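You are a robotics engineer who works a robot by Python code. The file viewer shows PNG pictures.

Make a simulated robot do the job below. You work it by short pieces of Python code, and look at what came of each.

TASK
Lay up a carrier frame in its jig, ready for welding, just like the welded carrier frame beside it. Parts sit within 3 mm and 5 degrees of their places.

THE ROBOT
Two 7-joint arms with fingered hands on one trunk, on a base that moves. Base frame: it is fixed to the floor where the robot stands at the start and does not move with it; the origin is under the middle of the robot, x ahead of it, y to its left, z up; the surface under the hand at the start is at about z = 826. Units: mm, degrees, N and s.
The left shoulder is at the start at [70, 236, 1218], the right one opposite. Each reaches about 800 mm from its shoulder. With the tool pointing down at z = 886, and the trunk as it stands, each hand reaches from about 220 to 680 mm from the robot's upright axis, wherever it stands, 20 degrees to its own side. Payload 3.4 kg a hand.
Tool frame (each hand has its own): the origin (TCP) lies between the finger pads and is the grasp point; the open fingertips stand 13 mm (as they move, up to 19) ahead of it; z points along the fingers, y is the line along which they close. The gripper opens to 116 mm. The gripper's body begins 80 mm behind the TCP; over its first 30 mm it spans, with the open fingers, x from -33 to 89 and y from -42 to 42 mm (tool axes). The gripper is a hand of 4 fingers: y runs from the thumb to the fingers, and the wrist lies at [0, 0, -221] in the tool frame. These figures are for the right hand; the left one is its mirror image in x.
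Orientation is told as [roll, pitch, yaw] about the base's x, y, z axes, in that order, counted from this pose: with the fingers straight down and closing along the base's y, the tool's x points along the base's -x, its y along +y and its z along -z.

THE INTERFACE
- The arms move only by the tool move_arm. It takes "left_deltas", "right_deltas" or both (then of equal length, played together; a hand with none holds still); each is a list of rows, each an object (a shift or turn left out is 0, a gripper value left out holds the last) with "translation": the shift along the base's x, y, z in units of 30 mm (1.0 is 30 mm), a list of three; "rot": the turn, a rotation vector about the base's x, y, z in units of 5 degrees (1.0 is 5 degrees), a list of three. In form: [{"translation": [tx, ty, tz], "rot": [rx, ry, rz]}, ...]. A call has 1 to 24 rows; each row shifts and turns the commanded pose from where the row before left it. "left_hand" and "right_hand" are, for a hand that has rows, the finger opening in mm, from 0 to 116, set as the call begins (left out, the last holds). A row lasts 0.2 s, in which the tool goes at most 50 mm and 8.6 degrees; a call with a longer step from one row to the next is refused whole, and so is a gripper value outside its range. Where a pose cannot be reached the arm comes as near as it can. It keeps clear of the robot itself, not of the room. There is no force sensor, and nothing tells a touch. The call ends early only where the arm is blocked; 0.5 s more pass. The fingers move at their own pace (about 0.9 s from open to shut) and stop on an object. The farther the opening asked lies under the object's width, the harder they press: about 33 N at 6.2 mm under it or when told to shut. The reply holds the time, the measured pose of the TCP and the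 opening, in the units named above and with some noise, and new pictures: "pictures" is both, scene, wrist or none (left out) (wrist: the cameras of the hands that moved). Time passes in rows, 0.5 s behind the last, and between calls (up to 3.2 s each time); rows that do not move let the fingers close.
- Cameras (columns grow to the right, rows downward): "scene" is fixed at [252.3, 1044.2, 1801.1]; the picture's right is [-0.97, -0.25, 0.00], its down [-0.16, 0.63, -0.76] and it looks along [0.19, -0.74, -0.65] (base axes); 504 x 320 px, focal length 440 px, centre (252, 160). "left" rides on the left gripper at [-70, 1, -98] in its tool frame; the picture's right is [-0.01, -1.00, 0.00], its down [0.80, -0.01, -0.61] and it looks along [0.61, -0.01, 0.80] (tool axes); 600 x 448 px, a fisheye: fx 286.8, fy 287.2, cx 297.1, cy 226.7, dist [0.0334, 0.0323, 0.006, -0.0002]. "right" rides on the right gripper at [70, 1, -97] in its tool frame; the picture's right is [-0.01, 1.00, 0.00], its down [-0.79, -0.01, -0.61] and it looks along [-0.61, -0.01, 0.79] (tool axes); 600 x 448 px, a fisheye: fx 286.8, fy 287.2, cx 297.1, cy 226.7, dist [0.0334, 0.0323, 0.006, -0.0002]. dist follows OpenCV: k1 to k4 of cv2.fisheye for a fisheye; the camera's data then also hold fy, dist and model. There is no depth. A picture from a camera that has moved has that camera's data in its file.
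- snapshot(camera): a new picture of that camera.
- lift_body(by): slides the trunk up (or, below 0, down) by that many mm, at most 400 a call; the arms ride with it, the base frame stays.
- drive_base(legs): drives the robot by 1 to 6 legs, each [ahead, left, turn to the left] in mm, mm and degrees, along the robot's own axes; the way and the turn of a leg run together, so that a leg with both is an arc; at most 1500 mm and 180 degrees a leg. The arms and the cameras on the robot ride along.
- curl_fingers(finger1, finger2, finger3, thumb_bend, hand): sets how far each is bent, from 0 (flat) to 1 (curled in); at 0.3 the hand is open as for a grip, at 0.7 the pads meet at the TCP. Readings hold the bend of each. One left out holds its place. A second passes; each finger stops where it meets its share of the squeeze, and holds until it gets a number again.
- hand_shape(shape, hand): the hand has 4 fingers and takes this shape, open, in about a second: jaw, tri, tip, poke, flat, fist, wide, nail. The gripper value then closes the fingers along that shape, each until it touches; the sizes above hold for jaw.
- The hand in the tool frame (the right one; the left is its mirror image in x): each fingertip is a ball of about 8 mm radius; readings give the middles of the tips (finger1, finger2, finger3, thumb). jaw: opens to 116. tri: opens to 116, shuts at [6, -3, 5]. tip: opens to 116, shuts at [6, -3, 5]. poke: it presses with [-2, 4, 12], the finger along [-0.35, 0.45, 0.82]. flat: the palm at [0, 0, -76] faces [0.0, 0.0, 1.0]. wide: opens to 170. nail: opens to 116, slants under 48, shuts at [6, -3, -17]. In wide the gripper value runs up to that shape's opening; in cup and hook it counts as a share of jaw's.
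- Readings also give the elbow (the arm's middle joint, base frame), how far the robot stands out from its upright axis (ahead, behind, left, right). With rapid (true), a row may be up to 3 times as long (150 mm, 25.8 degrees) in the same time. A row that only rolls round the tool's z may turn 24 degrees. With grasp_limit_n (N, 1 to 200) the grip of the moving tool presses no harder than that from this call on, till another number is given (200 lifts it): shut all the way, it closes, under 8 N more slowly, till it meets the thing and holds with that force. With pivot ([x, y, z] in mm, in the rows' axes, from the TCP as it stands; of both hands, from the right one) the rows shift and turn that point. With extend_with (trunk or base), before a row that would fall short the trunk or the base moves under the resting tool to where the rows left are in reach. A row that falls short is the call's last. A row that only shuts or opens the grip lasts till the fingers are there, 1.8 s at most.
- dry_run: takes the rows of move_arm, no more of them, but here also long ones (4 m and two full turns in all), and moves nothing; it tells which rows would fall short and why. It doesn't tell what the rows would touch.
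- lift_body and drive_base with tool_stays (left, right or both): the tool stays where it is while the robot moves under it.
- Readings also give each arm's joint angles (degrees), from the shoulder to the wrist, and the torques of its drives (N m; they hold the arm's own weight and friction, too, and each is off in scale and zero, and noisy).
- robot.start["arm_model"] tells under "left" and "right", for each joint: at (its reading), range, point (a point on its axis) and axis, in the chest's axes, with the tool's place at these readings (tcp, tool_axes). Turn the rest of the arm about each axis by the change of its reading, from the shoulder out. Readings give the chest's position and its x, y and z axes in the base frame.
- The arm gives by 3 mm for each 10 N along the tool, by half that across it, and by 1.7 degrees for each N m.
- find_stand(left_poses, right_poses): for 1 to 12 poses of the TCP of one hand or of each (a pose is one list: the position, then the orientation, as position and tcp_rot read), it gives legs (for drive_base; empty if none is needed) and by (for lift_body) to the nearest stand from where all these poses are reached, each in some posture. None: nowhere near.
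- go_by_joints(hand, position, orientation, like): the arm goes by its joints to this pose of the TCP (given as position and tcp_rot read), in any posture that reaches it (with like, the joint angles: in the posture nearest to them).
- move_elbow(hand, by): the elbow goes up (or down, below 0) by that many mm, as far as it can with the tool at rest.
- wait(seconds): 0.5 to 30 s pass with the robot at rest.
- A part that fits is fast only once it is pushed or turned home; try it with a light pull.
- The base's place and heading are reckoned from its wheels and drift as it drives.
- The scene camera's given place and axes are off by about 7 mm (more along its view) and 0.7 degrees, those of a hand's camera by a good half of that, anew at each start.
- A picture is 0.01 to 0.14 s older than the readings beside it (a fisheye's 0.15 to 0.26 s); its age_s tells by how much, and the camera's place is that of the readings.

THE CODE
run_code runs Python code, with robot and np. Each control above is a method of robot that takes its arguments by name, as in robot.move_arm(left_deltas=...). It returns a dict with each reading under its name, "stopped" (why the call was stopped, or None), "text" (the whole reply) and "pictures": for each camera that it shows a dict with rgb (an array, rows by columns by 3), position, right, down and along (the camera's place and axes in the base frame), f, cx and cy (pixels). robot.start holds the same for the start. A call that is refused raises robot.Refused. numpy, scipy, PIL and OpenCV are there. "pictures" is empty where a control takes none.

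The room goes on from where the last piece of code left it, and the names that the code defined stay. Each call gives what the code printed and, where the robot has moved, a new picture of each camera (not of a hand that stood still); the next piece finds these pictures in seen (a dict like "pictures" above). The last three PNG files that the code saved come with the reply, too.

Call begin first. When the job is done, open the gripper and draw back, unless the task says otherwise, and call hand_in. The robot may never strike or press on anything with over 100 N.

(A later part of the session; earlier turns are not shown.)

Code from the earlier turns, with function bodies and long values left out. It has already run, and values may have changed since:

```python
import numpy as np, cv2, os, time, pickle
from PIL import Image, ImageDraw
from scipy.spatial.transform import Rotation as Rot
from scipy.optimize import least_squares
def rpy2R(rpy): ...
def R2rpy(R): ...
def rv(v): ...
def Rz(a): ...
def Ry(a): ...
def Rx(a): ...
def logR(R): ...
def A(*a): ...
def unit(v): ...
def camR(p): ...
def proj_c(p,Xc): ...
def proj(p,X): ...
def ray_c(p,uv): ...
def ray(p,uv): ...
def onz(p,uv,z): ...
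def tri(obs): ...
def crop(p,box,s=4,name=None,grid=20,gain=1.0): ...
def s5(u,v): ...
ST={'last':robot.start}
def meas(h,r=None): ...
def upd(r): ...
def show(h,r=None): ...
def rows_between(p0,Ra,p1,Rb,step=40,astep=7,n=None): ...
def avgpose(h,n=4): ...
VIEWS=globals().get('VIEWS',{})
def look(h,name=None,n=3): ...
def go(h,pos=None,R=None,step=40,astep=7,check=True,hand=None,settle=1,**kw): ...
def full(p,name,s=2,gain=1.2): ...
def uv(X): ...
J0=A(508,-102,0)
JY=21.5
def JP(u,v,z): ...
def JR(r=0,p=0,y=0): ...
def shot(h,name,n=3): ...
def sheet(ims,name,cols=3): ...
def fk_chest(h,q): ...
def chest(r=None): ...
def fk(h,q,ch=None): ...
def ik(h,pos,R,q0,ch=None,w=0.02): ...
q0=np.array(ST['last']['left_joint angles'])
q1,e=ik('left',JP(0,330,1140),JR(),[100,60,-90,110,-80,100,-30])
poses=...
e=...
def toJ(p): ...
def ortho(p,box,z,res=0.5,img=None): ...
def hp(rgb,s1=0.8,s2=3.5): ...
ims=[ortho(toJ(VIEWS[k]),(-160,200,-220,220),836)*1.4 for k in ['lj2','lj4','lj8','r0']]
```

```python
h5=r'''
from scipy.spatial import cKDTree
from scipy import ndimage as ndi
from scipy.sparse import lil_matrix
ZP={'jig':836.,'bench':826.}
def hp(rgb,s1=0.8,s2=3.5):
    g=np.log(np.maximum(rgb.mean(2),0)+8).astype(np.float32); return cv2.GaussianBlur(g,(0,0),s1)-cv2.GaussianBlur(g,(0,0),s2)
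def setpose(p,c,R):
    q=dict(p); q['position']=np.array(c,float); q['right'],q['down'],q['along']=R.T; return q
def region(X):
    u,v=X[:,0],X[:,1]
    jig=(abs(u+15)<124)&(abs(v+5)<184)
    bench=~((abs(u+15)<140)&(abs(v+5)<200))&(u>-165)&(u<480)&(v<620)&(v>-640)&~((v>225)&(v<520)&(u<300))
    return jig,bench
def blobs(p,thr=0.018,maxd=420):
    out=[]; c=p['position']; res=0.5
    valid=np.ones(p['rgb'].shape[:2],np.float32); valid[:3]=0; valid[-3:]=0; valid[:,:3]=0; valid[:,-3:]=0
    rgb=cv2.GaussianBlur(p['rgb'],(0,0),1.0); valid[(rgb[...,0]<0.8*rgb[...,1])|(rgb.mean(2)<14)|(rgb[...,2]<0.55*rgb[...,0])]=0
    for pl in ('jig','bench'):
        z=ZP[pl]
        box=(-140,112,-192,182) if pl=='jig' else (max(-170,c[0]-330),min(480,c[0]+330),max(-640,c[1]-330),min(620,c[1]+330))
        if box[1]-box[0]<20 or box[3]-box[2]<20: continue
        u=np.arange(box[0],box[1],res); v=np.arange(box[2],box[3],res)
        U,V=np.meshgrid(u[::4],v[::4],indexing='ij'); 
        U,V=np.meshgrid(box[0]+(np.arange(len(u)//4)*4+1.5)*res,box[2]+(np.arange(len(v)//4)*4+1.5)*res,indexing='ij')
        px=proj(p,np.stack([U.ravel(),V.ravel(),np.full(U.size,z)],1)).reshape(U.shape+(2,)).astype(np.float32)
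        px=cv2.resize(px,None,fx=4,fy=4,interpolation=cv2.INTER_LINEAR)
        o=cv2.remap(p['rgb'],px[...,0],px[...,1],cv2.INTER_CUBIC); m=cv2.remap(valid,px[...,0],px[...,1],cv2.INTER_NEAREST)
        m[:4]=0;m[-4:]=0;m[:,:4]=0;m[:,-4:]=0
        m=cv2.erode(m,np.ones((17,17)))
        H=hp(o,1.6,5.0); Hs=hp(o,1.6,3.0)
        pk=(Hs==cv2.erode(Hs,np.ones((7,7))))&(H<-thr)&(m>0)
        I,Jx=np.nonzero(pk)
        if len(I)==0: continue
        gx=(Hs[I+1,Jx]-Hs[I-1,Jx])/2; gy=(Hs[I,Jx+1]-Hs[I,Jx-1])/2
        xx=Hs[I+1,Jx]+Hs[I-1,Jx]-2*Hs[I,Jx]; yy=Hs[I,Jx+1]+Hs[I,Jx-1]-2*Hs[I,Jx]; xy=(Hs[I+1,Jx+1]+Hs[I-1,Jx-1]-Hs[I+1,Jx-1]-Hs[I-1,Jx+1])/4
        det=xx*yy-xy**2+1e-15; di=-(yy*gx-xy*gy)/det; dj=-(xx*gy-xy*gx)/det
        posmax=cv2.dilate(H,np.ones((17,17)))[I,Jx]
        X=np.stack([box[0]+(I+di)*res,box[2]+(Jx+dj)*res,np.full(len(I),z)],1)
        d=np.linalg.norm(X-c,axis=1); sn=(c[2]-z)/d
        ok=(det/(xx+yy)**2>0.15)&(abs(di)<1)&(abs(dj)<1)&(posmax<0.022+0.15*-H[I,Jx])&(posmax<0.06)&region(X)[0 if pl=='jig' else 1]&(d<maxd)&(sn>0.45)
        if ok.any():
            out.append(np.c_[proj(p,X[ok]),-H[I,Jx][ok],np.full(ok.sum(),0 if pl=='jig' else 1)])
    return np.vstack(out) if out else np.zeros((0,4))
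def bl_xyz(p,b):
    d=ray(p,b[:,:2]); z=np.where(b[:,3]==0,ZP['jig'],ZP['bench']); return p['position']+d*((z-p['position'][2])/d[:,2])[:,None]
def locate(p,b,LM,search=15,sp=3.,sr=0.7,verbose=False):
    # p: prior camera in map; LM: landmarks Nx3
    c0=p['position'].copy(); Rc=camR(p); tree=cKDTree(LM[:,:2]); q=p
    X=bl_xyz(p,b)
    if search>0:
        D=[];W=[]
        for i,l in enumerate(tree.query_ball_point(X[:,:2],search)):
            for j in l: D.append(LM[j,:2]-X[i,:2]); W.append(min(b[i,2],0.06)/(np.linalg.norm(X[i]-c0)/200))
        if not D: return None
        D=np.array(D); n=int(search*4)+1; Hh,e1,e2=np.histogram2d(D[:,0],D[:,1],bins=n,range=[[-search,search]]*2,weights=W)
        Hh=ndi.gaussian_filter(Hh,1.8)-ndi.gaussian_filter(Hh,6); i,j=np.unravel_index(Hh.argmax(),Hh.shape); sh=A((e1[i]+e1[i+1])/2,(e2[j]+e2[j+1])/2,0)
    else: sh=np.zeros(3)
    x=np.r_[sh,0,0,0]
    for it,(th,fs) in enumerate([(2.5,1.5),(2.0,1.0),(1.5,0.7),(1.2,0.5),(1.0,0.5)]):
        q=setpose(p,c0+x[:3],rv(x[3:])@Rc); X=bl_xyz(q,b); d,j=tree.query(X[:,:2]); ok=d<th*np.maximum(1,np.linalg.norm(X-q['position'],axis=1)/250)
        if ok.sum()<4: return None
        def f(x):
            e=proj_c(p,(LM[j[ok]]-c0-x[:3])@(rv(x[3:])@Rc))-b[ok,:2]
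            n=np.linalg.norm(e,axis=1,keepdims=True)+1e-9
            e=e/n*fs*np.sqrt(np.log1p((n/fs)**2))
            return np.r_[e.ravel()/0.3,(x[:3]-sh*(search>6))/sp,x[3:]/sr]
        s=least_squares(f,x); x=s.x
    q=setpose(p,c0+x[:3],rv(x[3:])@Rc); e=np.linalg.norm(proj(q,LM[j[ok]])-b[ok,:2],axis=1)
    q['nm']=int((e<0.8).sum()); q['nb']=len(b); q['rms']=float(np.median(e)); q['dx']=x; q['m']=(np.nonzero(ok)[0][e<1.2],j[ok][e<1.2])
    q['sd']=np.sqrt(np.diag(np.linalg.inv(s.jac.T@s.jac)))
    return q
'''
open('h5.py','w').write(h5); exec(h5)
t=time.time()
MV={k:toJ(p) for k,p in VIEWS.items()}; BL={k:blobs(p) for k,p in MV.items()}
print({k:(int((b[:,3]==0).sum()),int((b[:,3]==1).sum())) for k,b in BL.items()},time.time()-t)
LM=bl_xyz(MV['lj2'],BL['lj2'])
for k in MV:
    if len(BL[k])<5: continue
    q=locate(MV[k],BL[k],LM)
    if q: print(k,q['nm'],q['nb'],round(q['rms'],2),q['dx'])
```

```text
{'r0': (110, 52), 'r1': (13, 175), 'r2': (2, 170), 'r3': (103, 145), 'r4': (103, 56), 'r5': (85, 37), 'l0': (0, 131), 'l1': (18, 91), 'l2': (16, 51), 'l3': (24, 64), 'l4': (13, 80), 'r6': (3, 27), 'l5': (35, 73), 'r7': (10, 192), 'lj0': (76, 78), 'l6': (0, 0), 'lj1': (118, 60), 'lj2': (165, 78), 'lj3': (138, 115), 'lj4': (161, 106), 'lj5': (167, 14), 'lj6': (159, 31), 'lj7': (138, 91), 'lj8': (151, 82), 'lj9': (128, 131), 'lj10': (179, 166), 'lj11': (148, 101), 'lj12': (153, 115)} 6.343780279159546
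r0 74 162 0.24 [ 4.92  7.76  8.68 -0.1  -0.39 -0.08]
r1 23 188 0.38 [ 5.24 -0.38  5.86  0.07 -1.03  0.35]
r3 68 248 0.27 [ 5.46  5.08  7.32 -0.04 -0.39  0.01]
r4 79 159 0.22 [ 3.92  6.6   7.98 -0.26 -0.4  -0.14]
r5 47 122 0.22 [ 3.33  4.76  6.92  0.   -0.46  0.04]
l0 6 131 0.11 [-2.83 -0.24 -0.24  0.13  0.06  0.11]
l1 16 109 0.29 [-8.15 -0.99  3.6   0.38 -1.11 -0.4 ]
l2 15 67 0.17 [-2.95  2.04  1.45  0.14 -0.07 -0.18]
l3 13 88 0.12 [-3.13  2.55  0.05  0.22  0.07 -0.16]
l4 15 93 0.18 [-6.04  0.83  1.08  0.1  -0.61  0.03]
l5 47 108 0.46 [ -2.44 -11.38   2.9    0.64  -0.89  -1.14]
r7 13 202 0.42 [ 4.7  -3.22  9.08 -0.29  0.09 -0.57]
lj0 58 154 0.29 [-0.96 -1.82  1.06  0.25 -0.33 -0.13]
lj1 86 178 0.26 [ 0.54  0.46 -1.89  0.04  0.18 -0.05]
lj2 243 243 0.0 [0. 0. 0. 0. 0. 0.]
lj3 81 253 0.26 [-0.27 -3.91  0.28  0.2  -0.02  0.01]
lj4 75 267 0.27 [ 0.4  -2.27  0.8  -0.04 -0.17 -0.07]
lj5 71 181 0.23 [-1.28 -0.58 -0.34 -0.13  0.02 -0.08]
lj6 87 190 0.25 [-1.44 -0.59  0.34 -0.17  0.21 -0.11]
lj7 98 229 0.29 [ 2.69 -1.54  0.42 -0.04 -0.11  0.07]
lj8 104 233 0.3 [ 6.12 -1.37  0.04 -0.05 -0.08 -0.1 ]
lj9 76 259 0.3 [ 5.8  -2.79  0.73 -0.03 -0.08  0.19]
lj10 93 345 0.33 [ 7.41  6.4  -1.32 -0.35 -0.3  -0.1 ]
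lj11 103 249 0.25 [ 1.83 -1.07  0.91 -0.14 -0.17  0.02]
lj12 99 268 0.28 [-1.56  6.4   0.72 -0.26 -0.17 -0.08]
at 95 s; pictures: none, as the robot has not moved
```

```python
h6=r'''
import scipy.sparse as sps
from scipy.sparse.linalg import spsolve
def tcp_read(p):
    # average of the TCP reading and the TCP implied by the camera reading (base frame)
    t,Rm=NOM[p['hand']]; R2=camR(p)@Rm.T; R=rv(0.5*logR(R2@p['R'].T))@p['R']
    return 0.5*(p['tcp']+p['position']-R@t),R
def b2m(S,pos,R):
    # S=(dx,dy,dyaw) session offset
    Q=Rz(S[2]-JY); return Q@(pos-J0)+A(S[0],S[1],0),Q@R
def m2b(S,pos,R):
    Q=Rz(S[2]-JY); return Q.T@(pos-A(S[0],S[1],0))+J0,Q.T@R
def mount(h,he=None):
    he=HE[h] if he is None else he; t,Rm=NOM[h]; return t+he[:3],rv(he[3:6])@Rm
def prior_cam(p,S,he=None):
    pos,R=b2m(S,*tcp_read(p)); t,Rm=mount(p['hand'],he); return pos+R@t,R@Rm
def cam2tcp(q):
    t,Rm=mount(q['hand']); R=camR(q)@Rm.T; return q['position']-R@t,R
'''
open('h6.py','w').write(h6); exec(h6)
NOM={}
for h in ('left','right'):
    L=[p for p in VIEWS.values() if p['hand']==h]
    NOM[h]=(np.mean([p['R'].T@(p['position']-p['tcp']) for p in L],0),Rot.from_matrix([p['R'].T@camR(p) for p in L]).mean().as_matrix()); print(NOM[h])
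HE={'left':np.zeros(6),'right':np.zeros(6)}; SO={0:np.zeros(3),1:np.zeros(3)}
def build_map(keys,CV,LM,grow=True):
    for k in keys:
        q=locate(CV[k],BL[k],LM,search=15 if 'nm' not in CV[k] else 0,sp=5,sr=1)
        if q is None or q['nm']<10: print('fail',k); continue
        CV[k]=q
        if grow:
            X=bl_xyz(q,BL[k]); d,j=cKDTree(LM[:,:2]).query(X[:,:2]); LM=np.vstack([LM,X[(d>3)&(BL[k][:,2]>0.022)]])
    return LM
keys=['lj2','lj8','lj7','lj1','lj3','lj4','lj5','lj6','lj9','lj10','lj11','lj12','lj0','r0','r3','r4','r5','r1','r7','r2','l5','l4','l3','l2','l1','l0']
CV=dict(MV); LM=bl_xyz(MV['lj2'],BL['lj2']); LM=build_map(keys,CV,LM); print(len(LM))
def BA(keys,CV,LM,iters=6,minobs=2,fixS=1):
    global HE,SO
    obs=[]
    tree=cKDTree(LM[:,:2])
    for vi,k in enumerate(keys):
        X=bl_xyz(CV[k],BL[k]); d,j=tree.query(X[:,:2]); e=np.linalg.norm(proj(CV[k],LM[j])-BL[k][:,:2],axis=1)
        for i in np.nonzero((e<1.5)&(d<2))[0]: obs.append((vi,j[i],BL[k][i,0],BL[k][i,1],BL[k][i,3],BL[k][i,2]))
    obs=np.array(obs); cnt=np.bincount(obs[:,1].astype(int),minlength=len(LM)); keep=cnt>=minobs
    obs=obs[keep[obs[:,1].astype(int)]]; idx=np.cumsum(keep)-1; obs[:,1]=idx[obs[:,1].astype(int)]; L=LM[keep].copy()
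    vi=obs[:,0].astype(int); li=obs[:,1].astype(int); pl=np.zeros(len(L),int); pl[li]=obs[:,4]
    C=np.array([CV[k]['position'] for k in keys]); RR=[camR(CV[k]) for k in keys]; nv=len(keys); nl=len(L)
    ss=[s for s in sorted(SO) if s!=fixS]
    g=np.r_[HE['left'],HE['right'],ZP['jig'],ZP['bench'],np.concatenate([SO[s] for s in ss])]
    p0=VIEWS[keys[0]]
    def ro(C,RR,L,g):
        X=np.c_[L[:,:2],g[12+pl]][li]; Xc=np.einsum('ni,nij->nj',X-C[vi],np.array(RR)[vi]); return proj_c(p0,Xc)-obs[:,2:4]
    def rp(C,RR,g):
        out=[]
        for i,k in enumerate(keys):
            p=VIEWS[k]; S=SO[fixS] if p['sess']==fixS else g[14+3*ss.index(p['sess']):][:3]
            c,R=prior_cam(p,S,g[:6] if p['hand']=='left' else g[6:12]); out.append(np.r_[(C[i]-c)/0.6,logR(RR[i]@R.T)/0.08])
        return np.array(out)
    for it in range(iters):
        e=ro(C,RR,L,g); n=np.linalg.norm(e,axis=1); w=1/0.22/np.sqrt(1+(n/0.45)**2); e2=rp(C,RR,g)
        rows=[];cols=[];vals=[]; N=len(obs); r2=np.arange(2*N).reshape(N,2); rq=2*N+np.arange(nv*6).reshape(nv,6); ep=1e-3
        def add(r,c,v): rows.append(r.ravel()); cols.append(np.broadcast_to(c,r.shape).ravel()); vals.append(v.ravel())
        for a in range(6):
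            d=np.zeros(6); d[a]=ep; C2=C+d[:3]; R2=[rv(d[3:])@R for R in RR]
            add(r2,(vi*6+a)[:,None],(ro(C2,R2,L,g)-e)/ep*w[:,None]); add(rq,(np.arange(nv)*6+a)[:,None],(rp(C2,R2,g)-e2)/ep)
        for a in range(2):
            L2=L.copy(); L2[:,a]+=ep; add(r2,(nv*6+li*2+a)[:,None],(ro(C,RR,L2,g)-e)/ep*w[:,None])
        o=nv*6+nl*2
        for a in range(len(g)):
            g2=g.copy(); g2[a]+=ep
            if a in (12,13): add(r2,o+a,(ro(C,RR,L,g2)-e)/ep*w[:,None])
            else: add(rq,o+a,(rp(C,RR,g2)-e2)/ep)
        sg=np.r_[[4,4,4,.6,.6,.6]*2]; add(2*N+nv*6+np.arange(12),o+np.arange(12),1/sg)
        res=np.r_[(e*w[:,None]).ravel(),e2.ravel(),g[:12]/sg]
        Jm=sps.csr_matrix((np.concatenate(vals),(np.concatenate(rows),np.concatenate(cols))),shape=(len(res),o+len(g)))
        Hs=(Jm.T@Jm+1e-6*sps.eye(o+len(g))).tocsc(); dx=-spsolve(Hs,Jm.T@res)
        D=dx[:nv*6].reshape(nv,6); C=C+D[:,:3]; RR=[rv(D[i,3:])@RR[i] for i in range(nv)]; L[:,:2]+=dx[nv*6:o].reshape(nl,2); g=g+dx[o:]
    E=np.zeros((o+len(g),len(g))); E[o:]=np.eye(len(g)); sd=np.sqrt(np.diag(spsolve(Hs,E)[o:]))
    HE={'left':g[:6].copy(),'right':g[6:12].copy()}; ZP['jig'],ZP['bench']=g[12:14]
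    for i,s in enumerate(ss): SO[s]=g[14+3*i:17+3*i].copy()
    L[:,2]=g[12+pl]; n=np.linalg.norm(ro(C,RR,L,g),axis=1); e2=rp(C,RR,g)
    for i,k in enumerate(keys): CV[k]=setpose(CV[k],C[i],RR[i]); CV[k]['pr']=e2[i]*A(.6,.6,.6,.08,.08,.08); CV[k]['no']=int((vi==i).sum())
    print('obs',N,'lm',nl,'median',np.median(n)); print('g',g); print('sd',sd)
    return L
keys=[k for k in keys if 'nm' in CV[k]]
LM=BA(keys,CV,LM)
for k in keys: print(k,CV[k]['no'],CV[k]['pr'])
```

```text
(array([-69.67,   0.43, -96.59]), array([[-0.01,  0.79,  0.61],
       [-1.  , -0.01, -0.01],
       [ 0.  , -0.61,  0.79]]))
(array([ 70.2 ,  -0.09, -97.44]), array([[-0.01, -0.8 , -0.61],
       [ 1.  , -0.01, -0.  ],
       [ 0.  , -0.61,  0.8 ]]))
fail r2
1437
obs 3241 lm 598 median 0.13954239452573186
g [  4.68  -4.14  11.32  -0.13  -0.07   0.22   1.92   1.61   5.94   0.09  -0.17   0.49 827.37 815.41   2.77   1.31   0.41]
sd [0.23 0.23 1.1  0.02 0.02 0.06 0.55 0.54 1.12 0.04 0.04 0.07 1.1  1.11 0.43 0.43 0.04]
lj2 185 [ 0.13  0.94  0.32  0.1  -0.01  0.09]
lj8 196 [-0.04  0.69  0.04 -0.08 -0.05  0.07]
lj7 186 [-0.6  -0.31  0.26 -0.04  0.    0.13]
lj1 137 [ 0.22  1.25 -0.17  0.03 -0.04  0.1 ]
lj3 160 [0.35 0.42 0.33 0.2  0.08 0.15]
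lj4 161 [ 0.84  1.38  0.24  0.01 -0.21  0.04]
lj5 115 [-0.24  1.27  0.27 -0.12 -0.07  0.15]
lj6 140 [ 1.17  0.61 -0.82  0.03  0.12  0.09]
lj9 201 [0.16 0.04 0.03 0.08 0.04 0.21]
lj10 241 [ 0.8   0.37 -0.63  0.01 -0.08  0.06]
lj11 199 [ 0.52  1.62  0.87  0.02 -0.    0.16]
lj12 193 [ 0.84  1.08  0.09 -0.09  0.09  0.  ]
lj0 127 [-0.09  0.21  0.22  0.01 -0.06  0.11]
r0 115 [ 1.88  2.83  1.92  0.2  -0.2   0.02]
r3 190 [ 1.35  2.51  0.89  0.21 -0.18  0.05]
r4 113 [ 0.3   2.31  2.89 -0.02 -0.3   0.  ]
r5 22 [-0.85 -4.81 -4.82 -0.23  0.27 -0.29]
r1 131 [ 2.61 -1.53  0.31 -0.02 -0.33  0.03]
r7 18 [-6.31 -3.54 -1.15 -0.37  0.67  0.17]
l5 102 [ 2.24 -6.04  0.65 -0.13 -0.14 -0.74]
l4 69 [-1.    0.22 -0.53 -0.06  0.15 -0.07]
l3 54 [-1.07  0.   -2.03  0.    0.1  -0.11]
l2 29 [-0.08  0.01  0.65  0.   -0.04 -0.15]
l1 74 [-1.04 -0.51 -0.16 -0.03 -0.03 -0.16]
l0 83 [-2.09 -1.03  0.34  0.    0.15 -0.14]
at 95 s; pictures: none, as the robot has not moved
```

```python
ims=[]
poses=[((0,0,1000),(0,-35,0)),((0,20,990),(30,-10,0)),((0,-40,990),(-30,-10,0)),((30,0,980),(0,30,0)),((0,20,980),(0,-35,80)),((0,-60,980),(0,25,80))]
go('left',JP(0,20,1010),JR(0,0,-20))
for i,(P,O) in enumerate(poses):
    try:
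        go('left',JP(*P),JR(*O),settle=3); p=shot('left','lk%d'%i); show('left'); ims.append(p['rgb'])
    except RuntimeError as e: print(i,e)
go('left',JP(0,100,1040),JR(0,0,40)); go('left',JP(0,380,1060),JR(0,0,0))
poses=[((-20,-100,1000),(0,0,0)),((-20,-20,990),(0,30,0)),((-20,-20,990),(30,10,0)),((-20,-20,990),(-25,10,0)),((-30,-20,980),(0,-25,0)),((0,-20,980),(0,0,90)),((0,-20,980),(0,30,90)),((0,-20,980),(0,0,-60))]
for i,(P,O) in enumerate(poses):
    try:
        go('right',JP(*P),JR(*O),settle=3); p=shot('right','rk%d'%i); show('right'); ims.append(p['rgb'])
    except RuntimeError as e: print(i,e)
sheet([cv2.resize(i,None,fx=.6,fy=.6,interpolation=cv2.INTER_AREA) for i in ims],'a.png',4)
```

```text
left t 98.9 pos [507.7, -102.7, 1000.7] rot [-0.1, -34.8, 21.8] w 115.9 q [95.7, 12.2, -100.5, 121.4, -123.2, 91.1, 21.0] chest [125.9, -231.0, 1217.5]
left t 100.8 pos [499.9, -83.5, 987.7] rot [30.0, -9.6, 21.3] w 115.9 q [100.6, -6.9, -106.6, 85.8, -87.3, 103.2, 1.2] chest [126.1, -231.4, 1218.0]
left t 103.3 pos [522.5, -137.4, 992.0] rot [-29.6, -10.0, 21.9] w 115.9 q [88.8, 29.1, -95.3, 115.6, -102.0, 54.9, -3.5] chest [126.7, -229.7, 1217.1]
left t 105.8 pos [536.9, -92.4, 980.8] rot [0.0, 30.2, 21.6] w 115.9 q [87.4, -1.9, -95.2, 52.2, -64.6, 102.2, -35.3] chest [127.0, -230.2, 1218.1]
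left t 109.5 pos [500.0, -83.2, 976.9] rot [-0.2, -35.1, 101.3] w 115.9 q [104.7, -13.6, -115.2, 79.1, -78.4, 99.5, 75.1] chest [126.9, -231.1, 1220.6]
left t 112.0 pos [530.0, -157.2, 981.2] rot [0.2, 24.7, 101.3] w 115.9 q [91.9, 18.5, -98.3, 98.8, -79.3, 59.1, 65.7] chest [126.8, -230.7, 1220.6]
right t 120.0 pos [526.5, -200.1, 1000.6] rot [-0.1, 0.1, 21.7] w 116.1 q [113.3, 43.1, -113.3, 122.3, -79.3, 75.4, 165.1] chest [126.4, -227.8, 1219.2]
right t 121.7 pos [496.4, -130.4, 990.7] rot [-0.1, 29.9, 21.5] w 116.1 q [99.0, 20.3, -107.7, 86.5, -53.9, 90.1, 151.2] chest [126.5, -227.6, 1219.2]
right t 123.6 pos [500.5, -127.1, 990.5] rot [29.9, 10.0, 21.1] w 116.1 q [97.3, 48.6, -105.9, 116.0, -67.0, 55.3, 151.2] chest [125.6, -226.3, 1222.3]
right t 125.9 pos [495.3, -128.4, 986.7] rot [-25.0, 10.0, 21.6] w 116.1 q [107.2, 4.3, -114.3, 90.7, -67.2, 94.3, 167.0] chest [127.2, -227.0, 1221.6]
4 DRY: right hand would fall short: row 7 (row 7: the arm would meet the robot's body; short by 2.0 mm and 6.0 degrees; another posture of the arm reaches the last pose; with extend_with the robot looks for a place from which the rows are in reach)
right fingertips at the last pose, as now bent (base frame): [[449.0, -76.0, 968.0], [481.0, -63.0, 984.0], [530.0, -186.0, 985.0], [498.0, -199.0, 969.0]]
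right t 129.2 pos [515.5, -120.2, 981.5] rot [-0.2, 0.0, 111.5] w 116.1 q [102.5, 27.3, -106.0, 109.8, -83.0, 76.6, 81.2] chest [127.2, -227.2, 1221.6]
right t 130.9 pos [515.2, -119.6, 979.9] rot [0.2, 30.0, 111.3] w 116.1 q [104.9, 1.6, -113.2, 90.0, -77.2, 97.9, 83.7] chest [126.4, -226.9, 1218.8]
7 DRY: right hand would fall short: row 19, 20, 21, 22 (row 19: joint 3, 7 at its end (1 is at the shoulder); short by 1.0 mm and 5.0 degrees; another posture of the arm reaches the last pose; with extend_with the robot looks for a place from which the rows are in reach)
right fingertips at the last pose, as now bent (base frame): [[540.0, -57.0, 975.0], [570.0, -81.0, 975.0], [489.0, -184.0, 975.0], [459.0, -161.0, 975.0]]
at 131 s; pictures: scene, right, left, a.png
```

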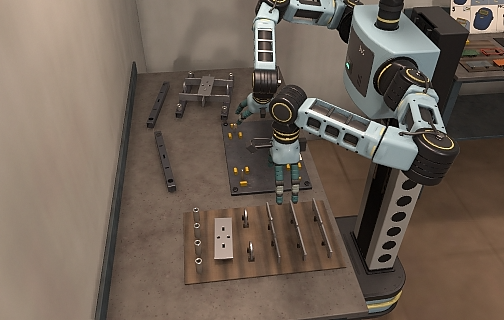

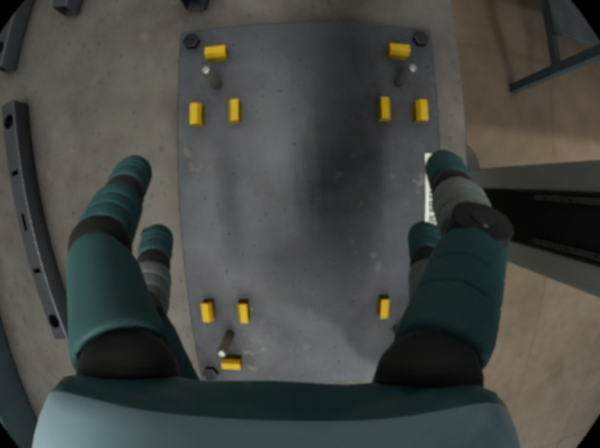

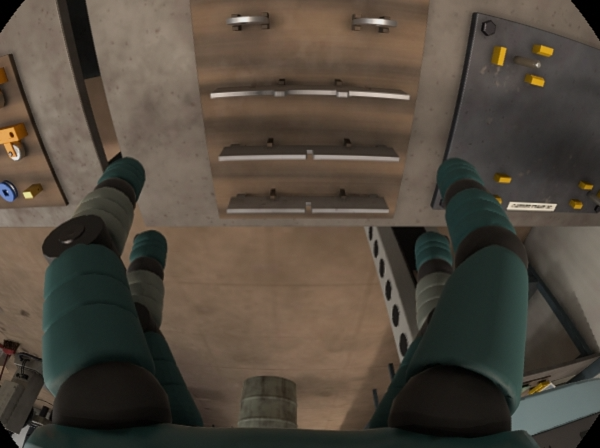

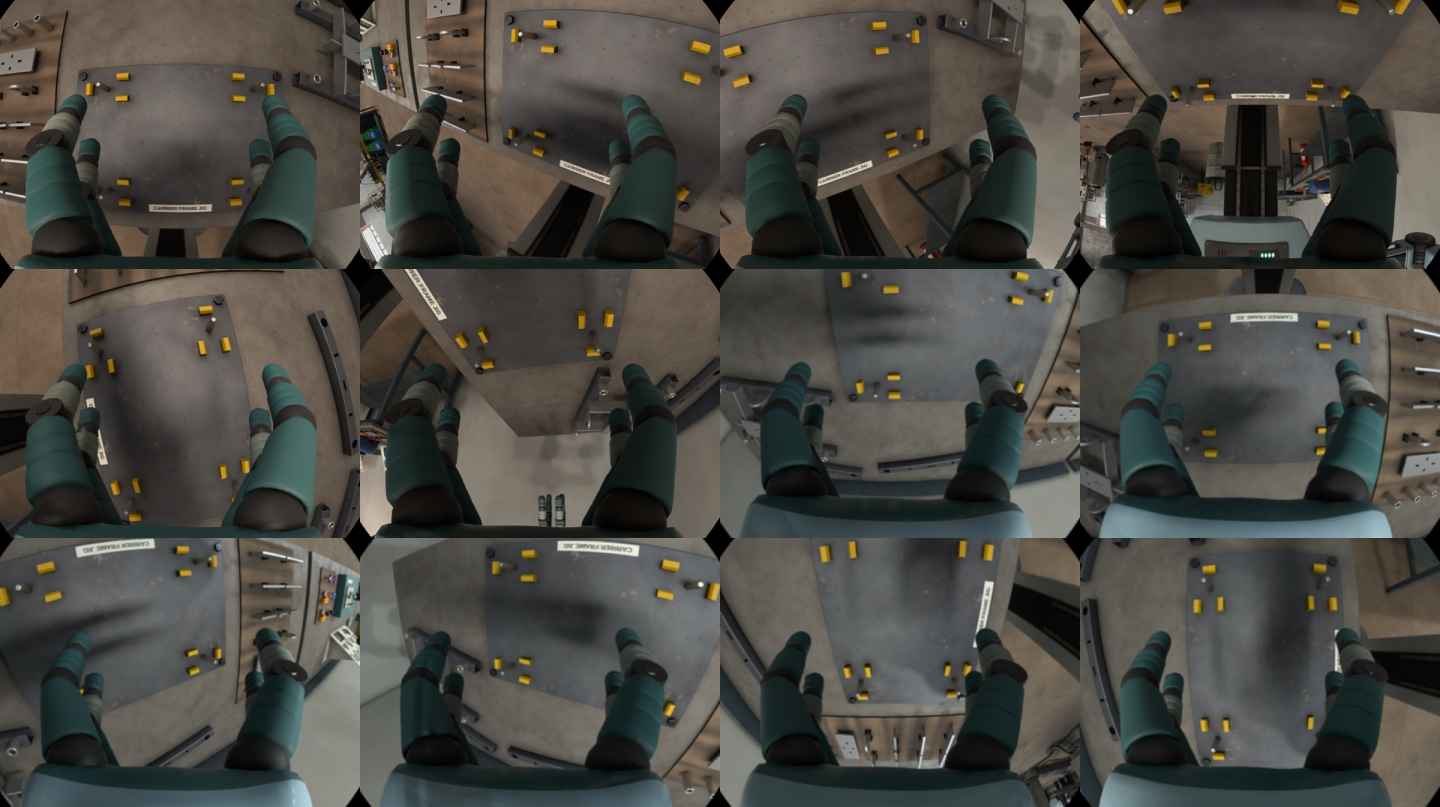

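```python
def pcam(p): return setpose(p,*prior_cam(p,SO[p['sess']]))
keys=[k for k in VIEWS if k not in ('l5','r7','l6','r6','r2')]
for rep in range(2):
    for k in keys:
        q=pcam(VIEWS[k]) if (rep==0) else CV[k]
        BL[k]=blobs(q); CV[k]=q
        if rep==0: CV[k].pop('nm',None)
    LM=build_map(keys,CV,LM); keys=[k for k in keys if 'nm' in CV[k]]
    LM=BA(keys,CV,LM,minobs=2 if rep==0 else 3)
for k in keys: print(k,CV[k]['no'],CV[k]['pr'])
ims=[]
for h,k in (('left','lj2'),('right','rk1')):
    p=VIEWS[k]; t,Rm=mount(h); q=setpose(p,t,Rm); im=crop(p,(60,120,540,300),3,None,20,1.6); d=ImageDraw.Draw(im)
    for tip in p['tips']:
        c=proj(q,tip)[0]; r=8/np.linalg.norm(A(*tip)-t)*287*3; x,y=(c[0]-60+.5)*3,(c[1]-120+.5)*3; d.ellipse([x-r,y-r,x+r,y+r],outline=(255,0,0))
    ims.append(np.array(im))
sheet(ims,'a.png',1)
```

```text
obs 5355 lm 701 median 0.15032461212048093
g [  4.83  -3.9    6.11  -0.12  -0.05   0.22  -3.19   4.71  -0.92  -0.05  -0.31   0.27 832.72 820.73  -0.65  -0.02   0.12]
sd [0.19 0.19 0.37 0.02 0.02 0.04 0.26 0.26 0.39 0.03 0.03 0.04 0.38 0.39 0.28 0.3  0.03]
obs 4997 lm 492 median 0.14713964710964114
g [  4.83  -3.89   6.14  -0.12  -0.06   0.22  -3.22   4.7   -0.92  -0.05  -0.31   0.27 832.69 820.7   -0.62  -0.02   0.12]
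sd [0.19 0.19 0.37 0.02 0.02 0.04 0.26 0.26 0.39 0.03 0.03 0.04 0.38 0.39 0.28 0.3  0.03]
r0 112 [ 0.09  0.4   0.38  0.02  0.   -0.02]
r1 133 [ 0.36 -0.08 -1.14 -0.01 -0.11  0.01]
r3 179 [-0.43  0.12 -0.53  0.04 -0.02  0.01]
r4 137 [ 0.01 -0.27  0.29 -0.16 -0.17 -0.09]
r5 81 [ 0.01 -0.54 -0.23  0.04 -0.14  0.04]
l0 66 [-0.   -0.69  0.21  0.05  0.13 -0.04]
l1 53 [-0.35 -0.19  0.04 -0.   -0.05 -0.02]
l2 28 [ 0.65  0.05  0.86  0.03 -0.05 -0.02]
l3 37 [-0.44  0.54 -1.8   0.    0.07  0.03]
l4 38 [ 0.1   0.67 -0.37 -0.02  0.12  0.05]
lj0 123 [ 0.13 -1.19  0.09  0.   -0.04 -0.  ]
lj1 132 [ 0.12 -0.02 -0.22  0.01 -0.03 -0.  ]
lj2 176 [-0.08 -0.18  0.32  0.07 -0.01 -0.01]
lj3 157 [-0.11 -0.72  0.46  0.17  0.08  0.06]
lj4 160 [ 0.44  0.37  0.39 -0.01 -0.21 -0.06]
lj5 110 [-0.28  0.23  0.23 -0.14 -0.06  0.05]
lj6 141 [-0.28 -0.45 -0.78 -0.01  0.13 -0.01]
lj7 185 [ 0.54 -0.57  0.45 -0.06 -0.    0.03]
lj8 195 [ 0.07  0.05 -0.03 -0.1  -0.03 -0.04]
lj9 207 [ 0.04 -0.55  0.06  0.06  0.06  0.11]
lj10 240 [ 0.39 -0.01 -0.53 -0.01 -0.04 -0.05]
lj11 199 [0.48 0.68 0.82 0.   0.   0.06]
lj12 190 [ 0.1   0.17  0.19 -0.14  0.11 -0.1 ]
lk0 260 [ 0.27  0.36  0.15  0.06 -0.05 -0.  ]
lk1 128 [-0.26  0.11  0.34  0.09 -0.04  0.04]
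lk2 159 [ 0.19 -0.4   0.57 -0.02 -0.07  0.01]
lk3 140 [-0.7   1.08 -0.28 -0.11  0.09  0.02]
lk4 239 [0.11 0.09 0.05 0.09 0.05 0.01]
lk5 137 [-1.23 -0.51 -0.03 -0.06 -0.05  0.08]
rk0 161 [-0.64 -0.11  0.15  0.   -0.08  0.08]
rk1 129 [ 0.84  0.4  -0.01 -0.11  0.05  0.11]
rk2 131 [-0.94 -0.21 -0.55  0.02 -0.02  0.09]
rk3 145 [ 0.49  1.2   0.67 -0.05  0.21 -0.22]
rk5 130 [ 0.45 -0.23  0.21 -0.09  0.06 -0.15]
rk6 159 [-0.16  0.41 -0.46 -0.03  0.1   0.01]
at 131 s; pictures: a.png
```

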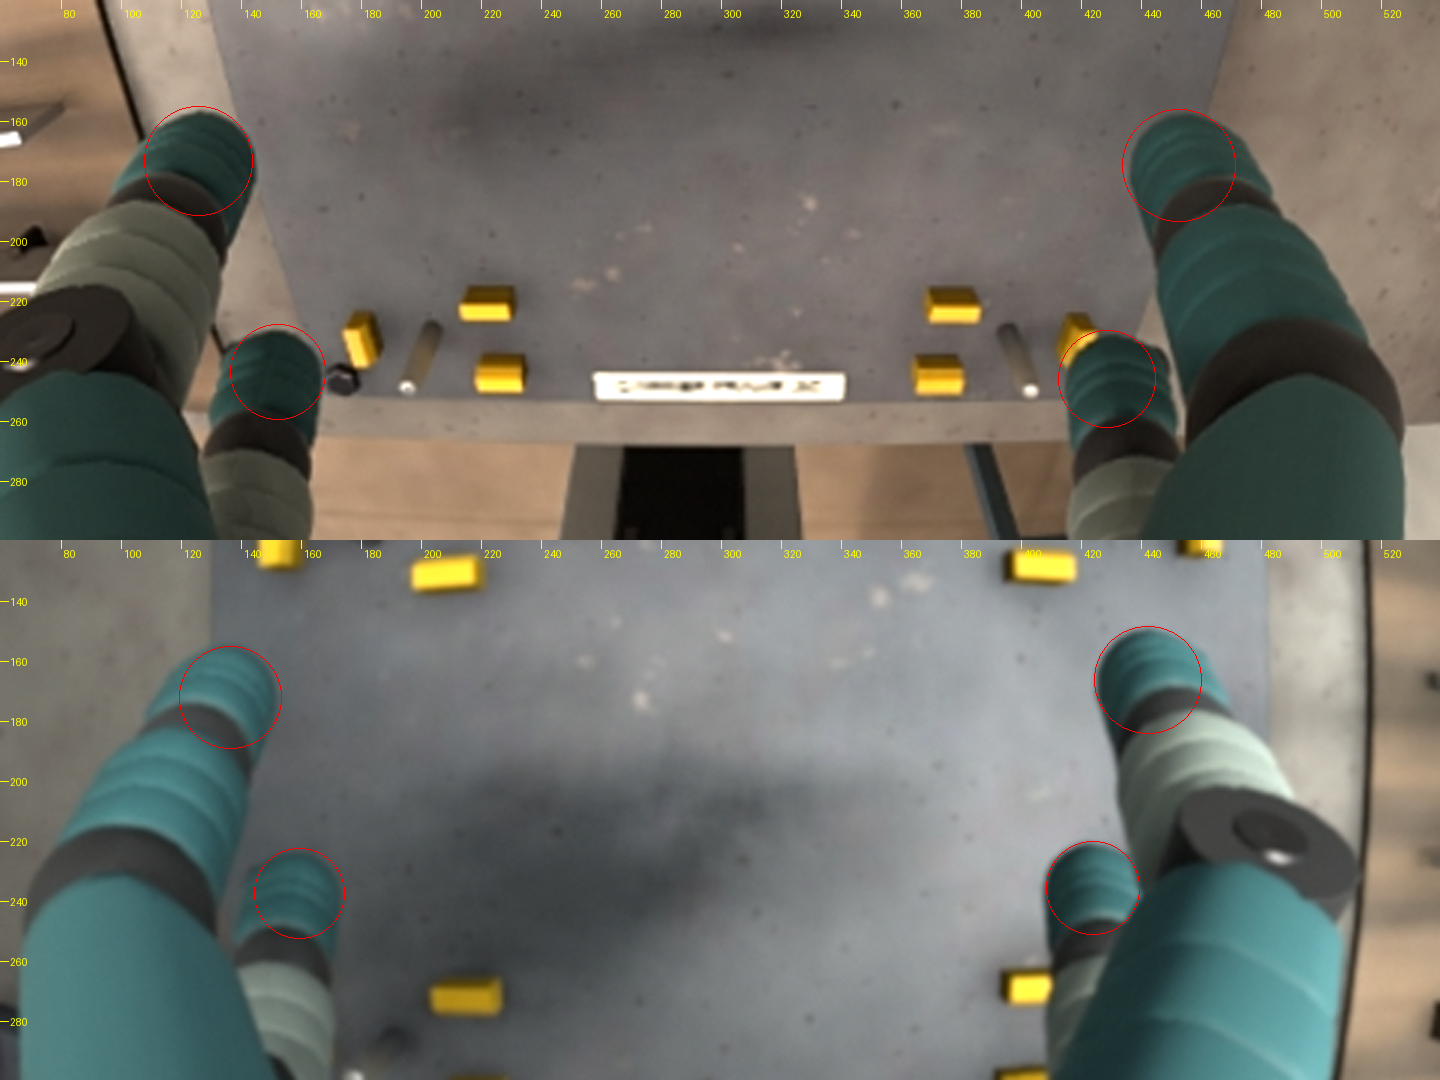

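```python
def overlay(q,segs=(),box=None,s=4,gain=1.3,pts=(),col=(0,255,0),grid=20):
    if box is None: box=(0,0,600,448)
    im=crop(q,box,s,None,grid,gain); d=ImageDraw.Draw(im)
    f=lambda uv: [((x-box[0]+.5)*s,(y-box[1]+.5)*s) for x,y in uv]
    for sg in segs:
        sg=np.asarray(sg,float)
        if len(sg)==2: sg=sg[0]+np.linspace(0,1,max(2,int(np.linalg.norm(sg[1]-sg[0])/4)))[:,None]*(sg[1]-sg[0])
        d.line(f(proj(q,sg)),fill=col)
    for P in pts:
        P=np.asarray(P,float); x,y=f(proj(q,P) if len(P)==3 else [P])[0]; d.ellipse([x-1.5,y-1.5,x+1.5,y+1.5],fill=(255,0,0))
    return im
def around(q,X,hw=40,hh=None):
    hh=hh or hw; c=proj(q,X)[0]; x=int(np.clip(c[0]-hw,0,600-2*hw)); y=int(np.clip(c[1]-hh,0,448-2*hh)); return (x,y,x+2*hw,y+2*hh)
def ipx(k,i,j): return (-160+i*.5,-220+j*.5)
# rough pin tops from two views
PIN=[]
for su in (-1,1):
  for sv in (-1,1):
    X=A(-15+su*88,-5+sv*125,880); obs=[]
    for k in keys:
        q=CV[k]; c=proj(q,X)[0]
        if q['hand']!='left' or not(15<c[0]<585 and 15<c[1]<330): continue
        g=cv2.GaussianBlur(q['rgb'].min(2),(0,0),1.2); x0,y0=int(c[0])-12,int(c[1])-12; w=g[y0:y0+25,x0:x0+25]
        if w.max()<170: continue
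        lab,n=ndi.label(w>(w.max()+np.median(w))/2); m=lab==lab[np.unravel_index(w.argmax(),w.shape)]
        if m.sum()>120: continue
        cy,cx=ndi.center_of_mass(m*(w-np.median(w))); obs.append((q,A(x0+cx,y0+cy)))
    for it in range(4):
        X,e=tri(obs); 
        if max(e)<0.7 or len(obs)<4: break
        obs=[o for o,ee in zip(obs,e) if ee<max(0.7,0.6*max(e))]
    print(X,e); PIN.append(X)
PIN=np.array(PIN)
ims=[np.array(overlay(CV[k],box=around(CV[k],X,70),s=5,pts=PIN)) for k,X in [('lj1',A(73,120,850)),('lj3',A(73,-130,850)),('lj9',A(73,-120,850)),('lj4',A(-103,-120,850))]]
sheet(ims,'a.png',2)
```

```text
Traceback (most recent call last):
  File "code25", line 30, in <module>
    X,e=tri(obs);
        ~~~^^^^^
numpy.linalg.LinAlgError: Singular matrix
at 131 s; pictures: none, as the robot has not moved
```

```python
G=[A(-15+su*88,-5+sv*125,880) for su in (-1,1) for sv in (-1,1)]
ims=[np.array(overlay(CV[k],box=around(CV[k],X,70),s=5,pts=G)) for k,X in [('lj1',A(73,120,850)),('lj3',A(73,-130,850)),('lj9',A(73,-120,850)),('lj4',A(-103,-120,850))]]
sheet(ims,'a.png',2); print(len(obs))
```

```text
0
at 131 s; pictures: a.png
```

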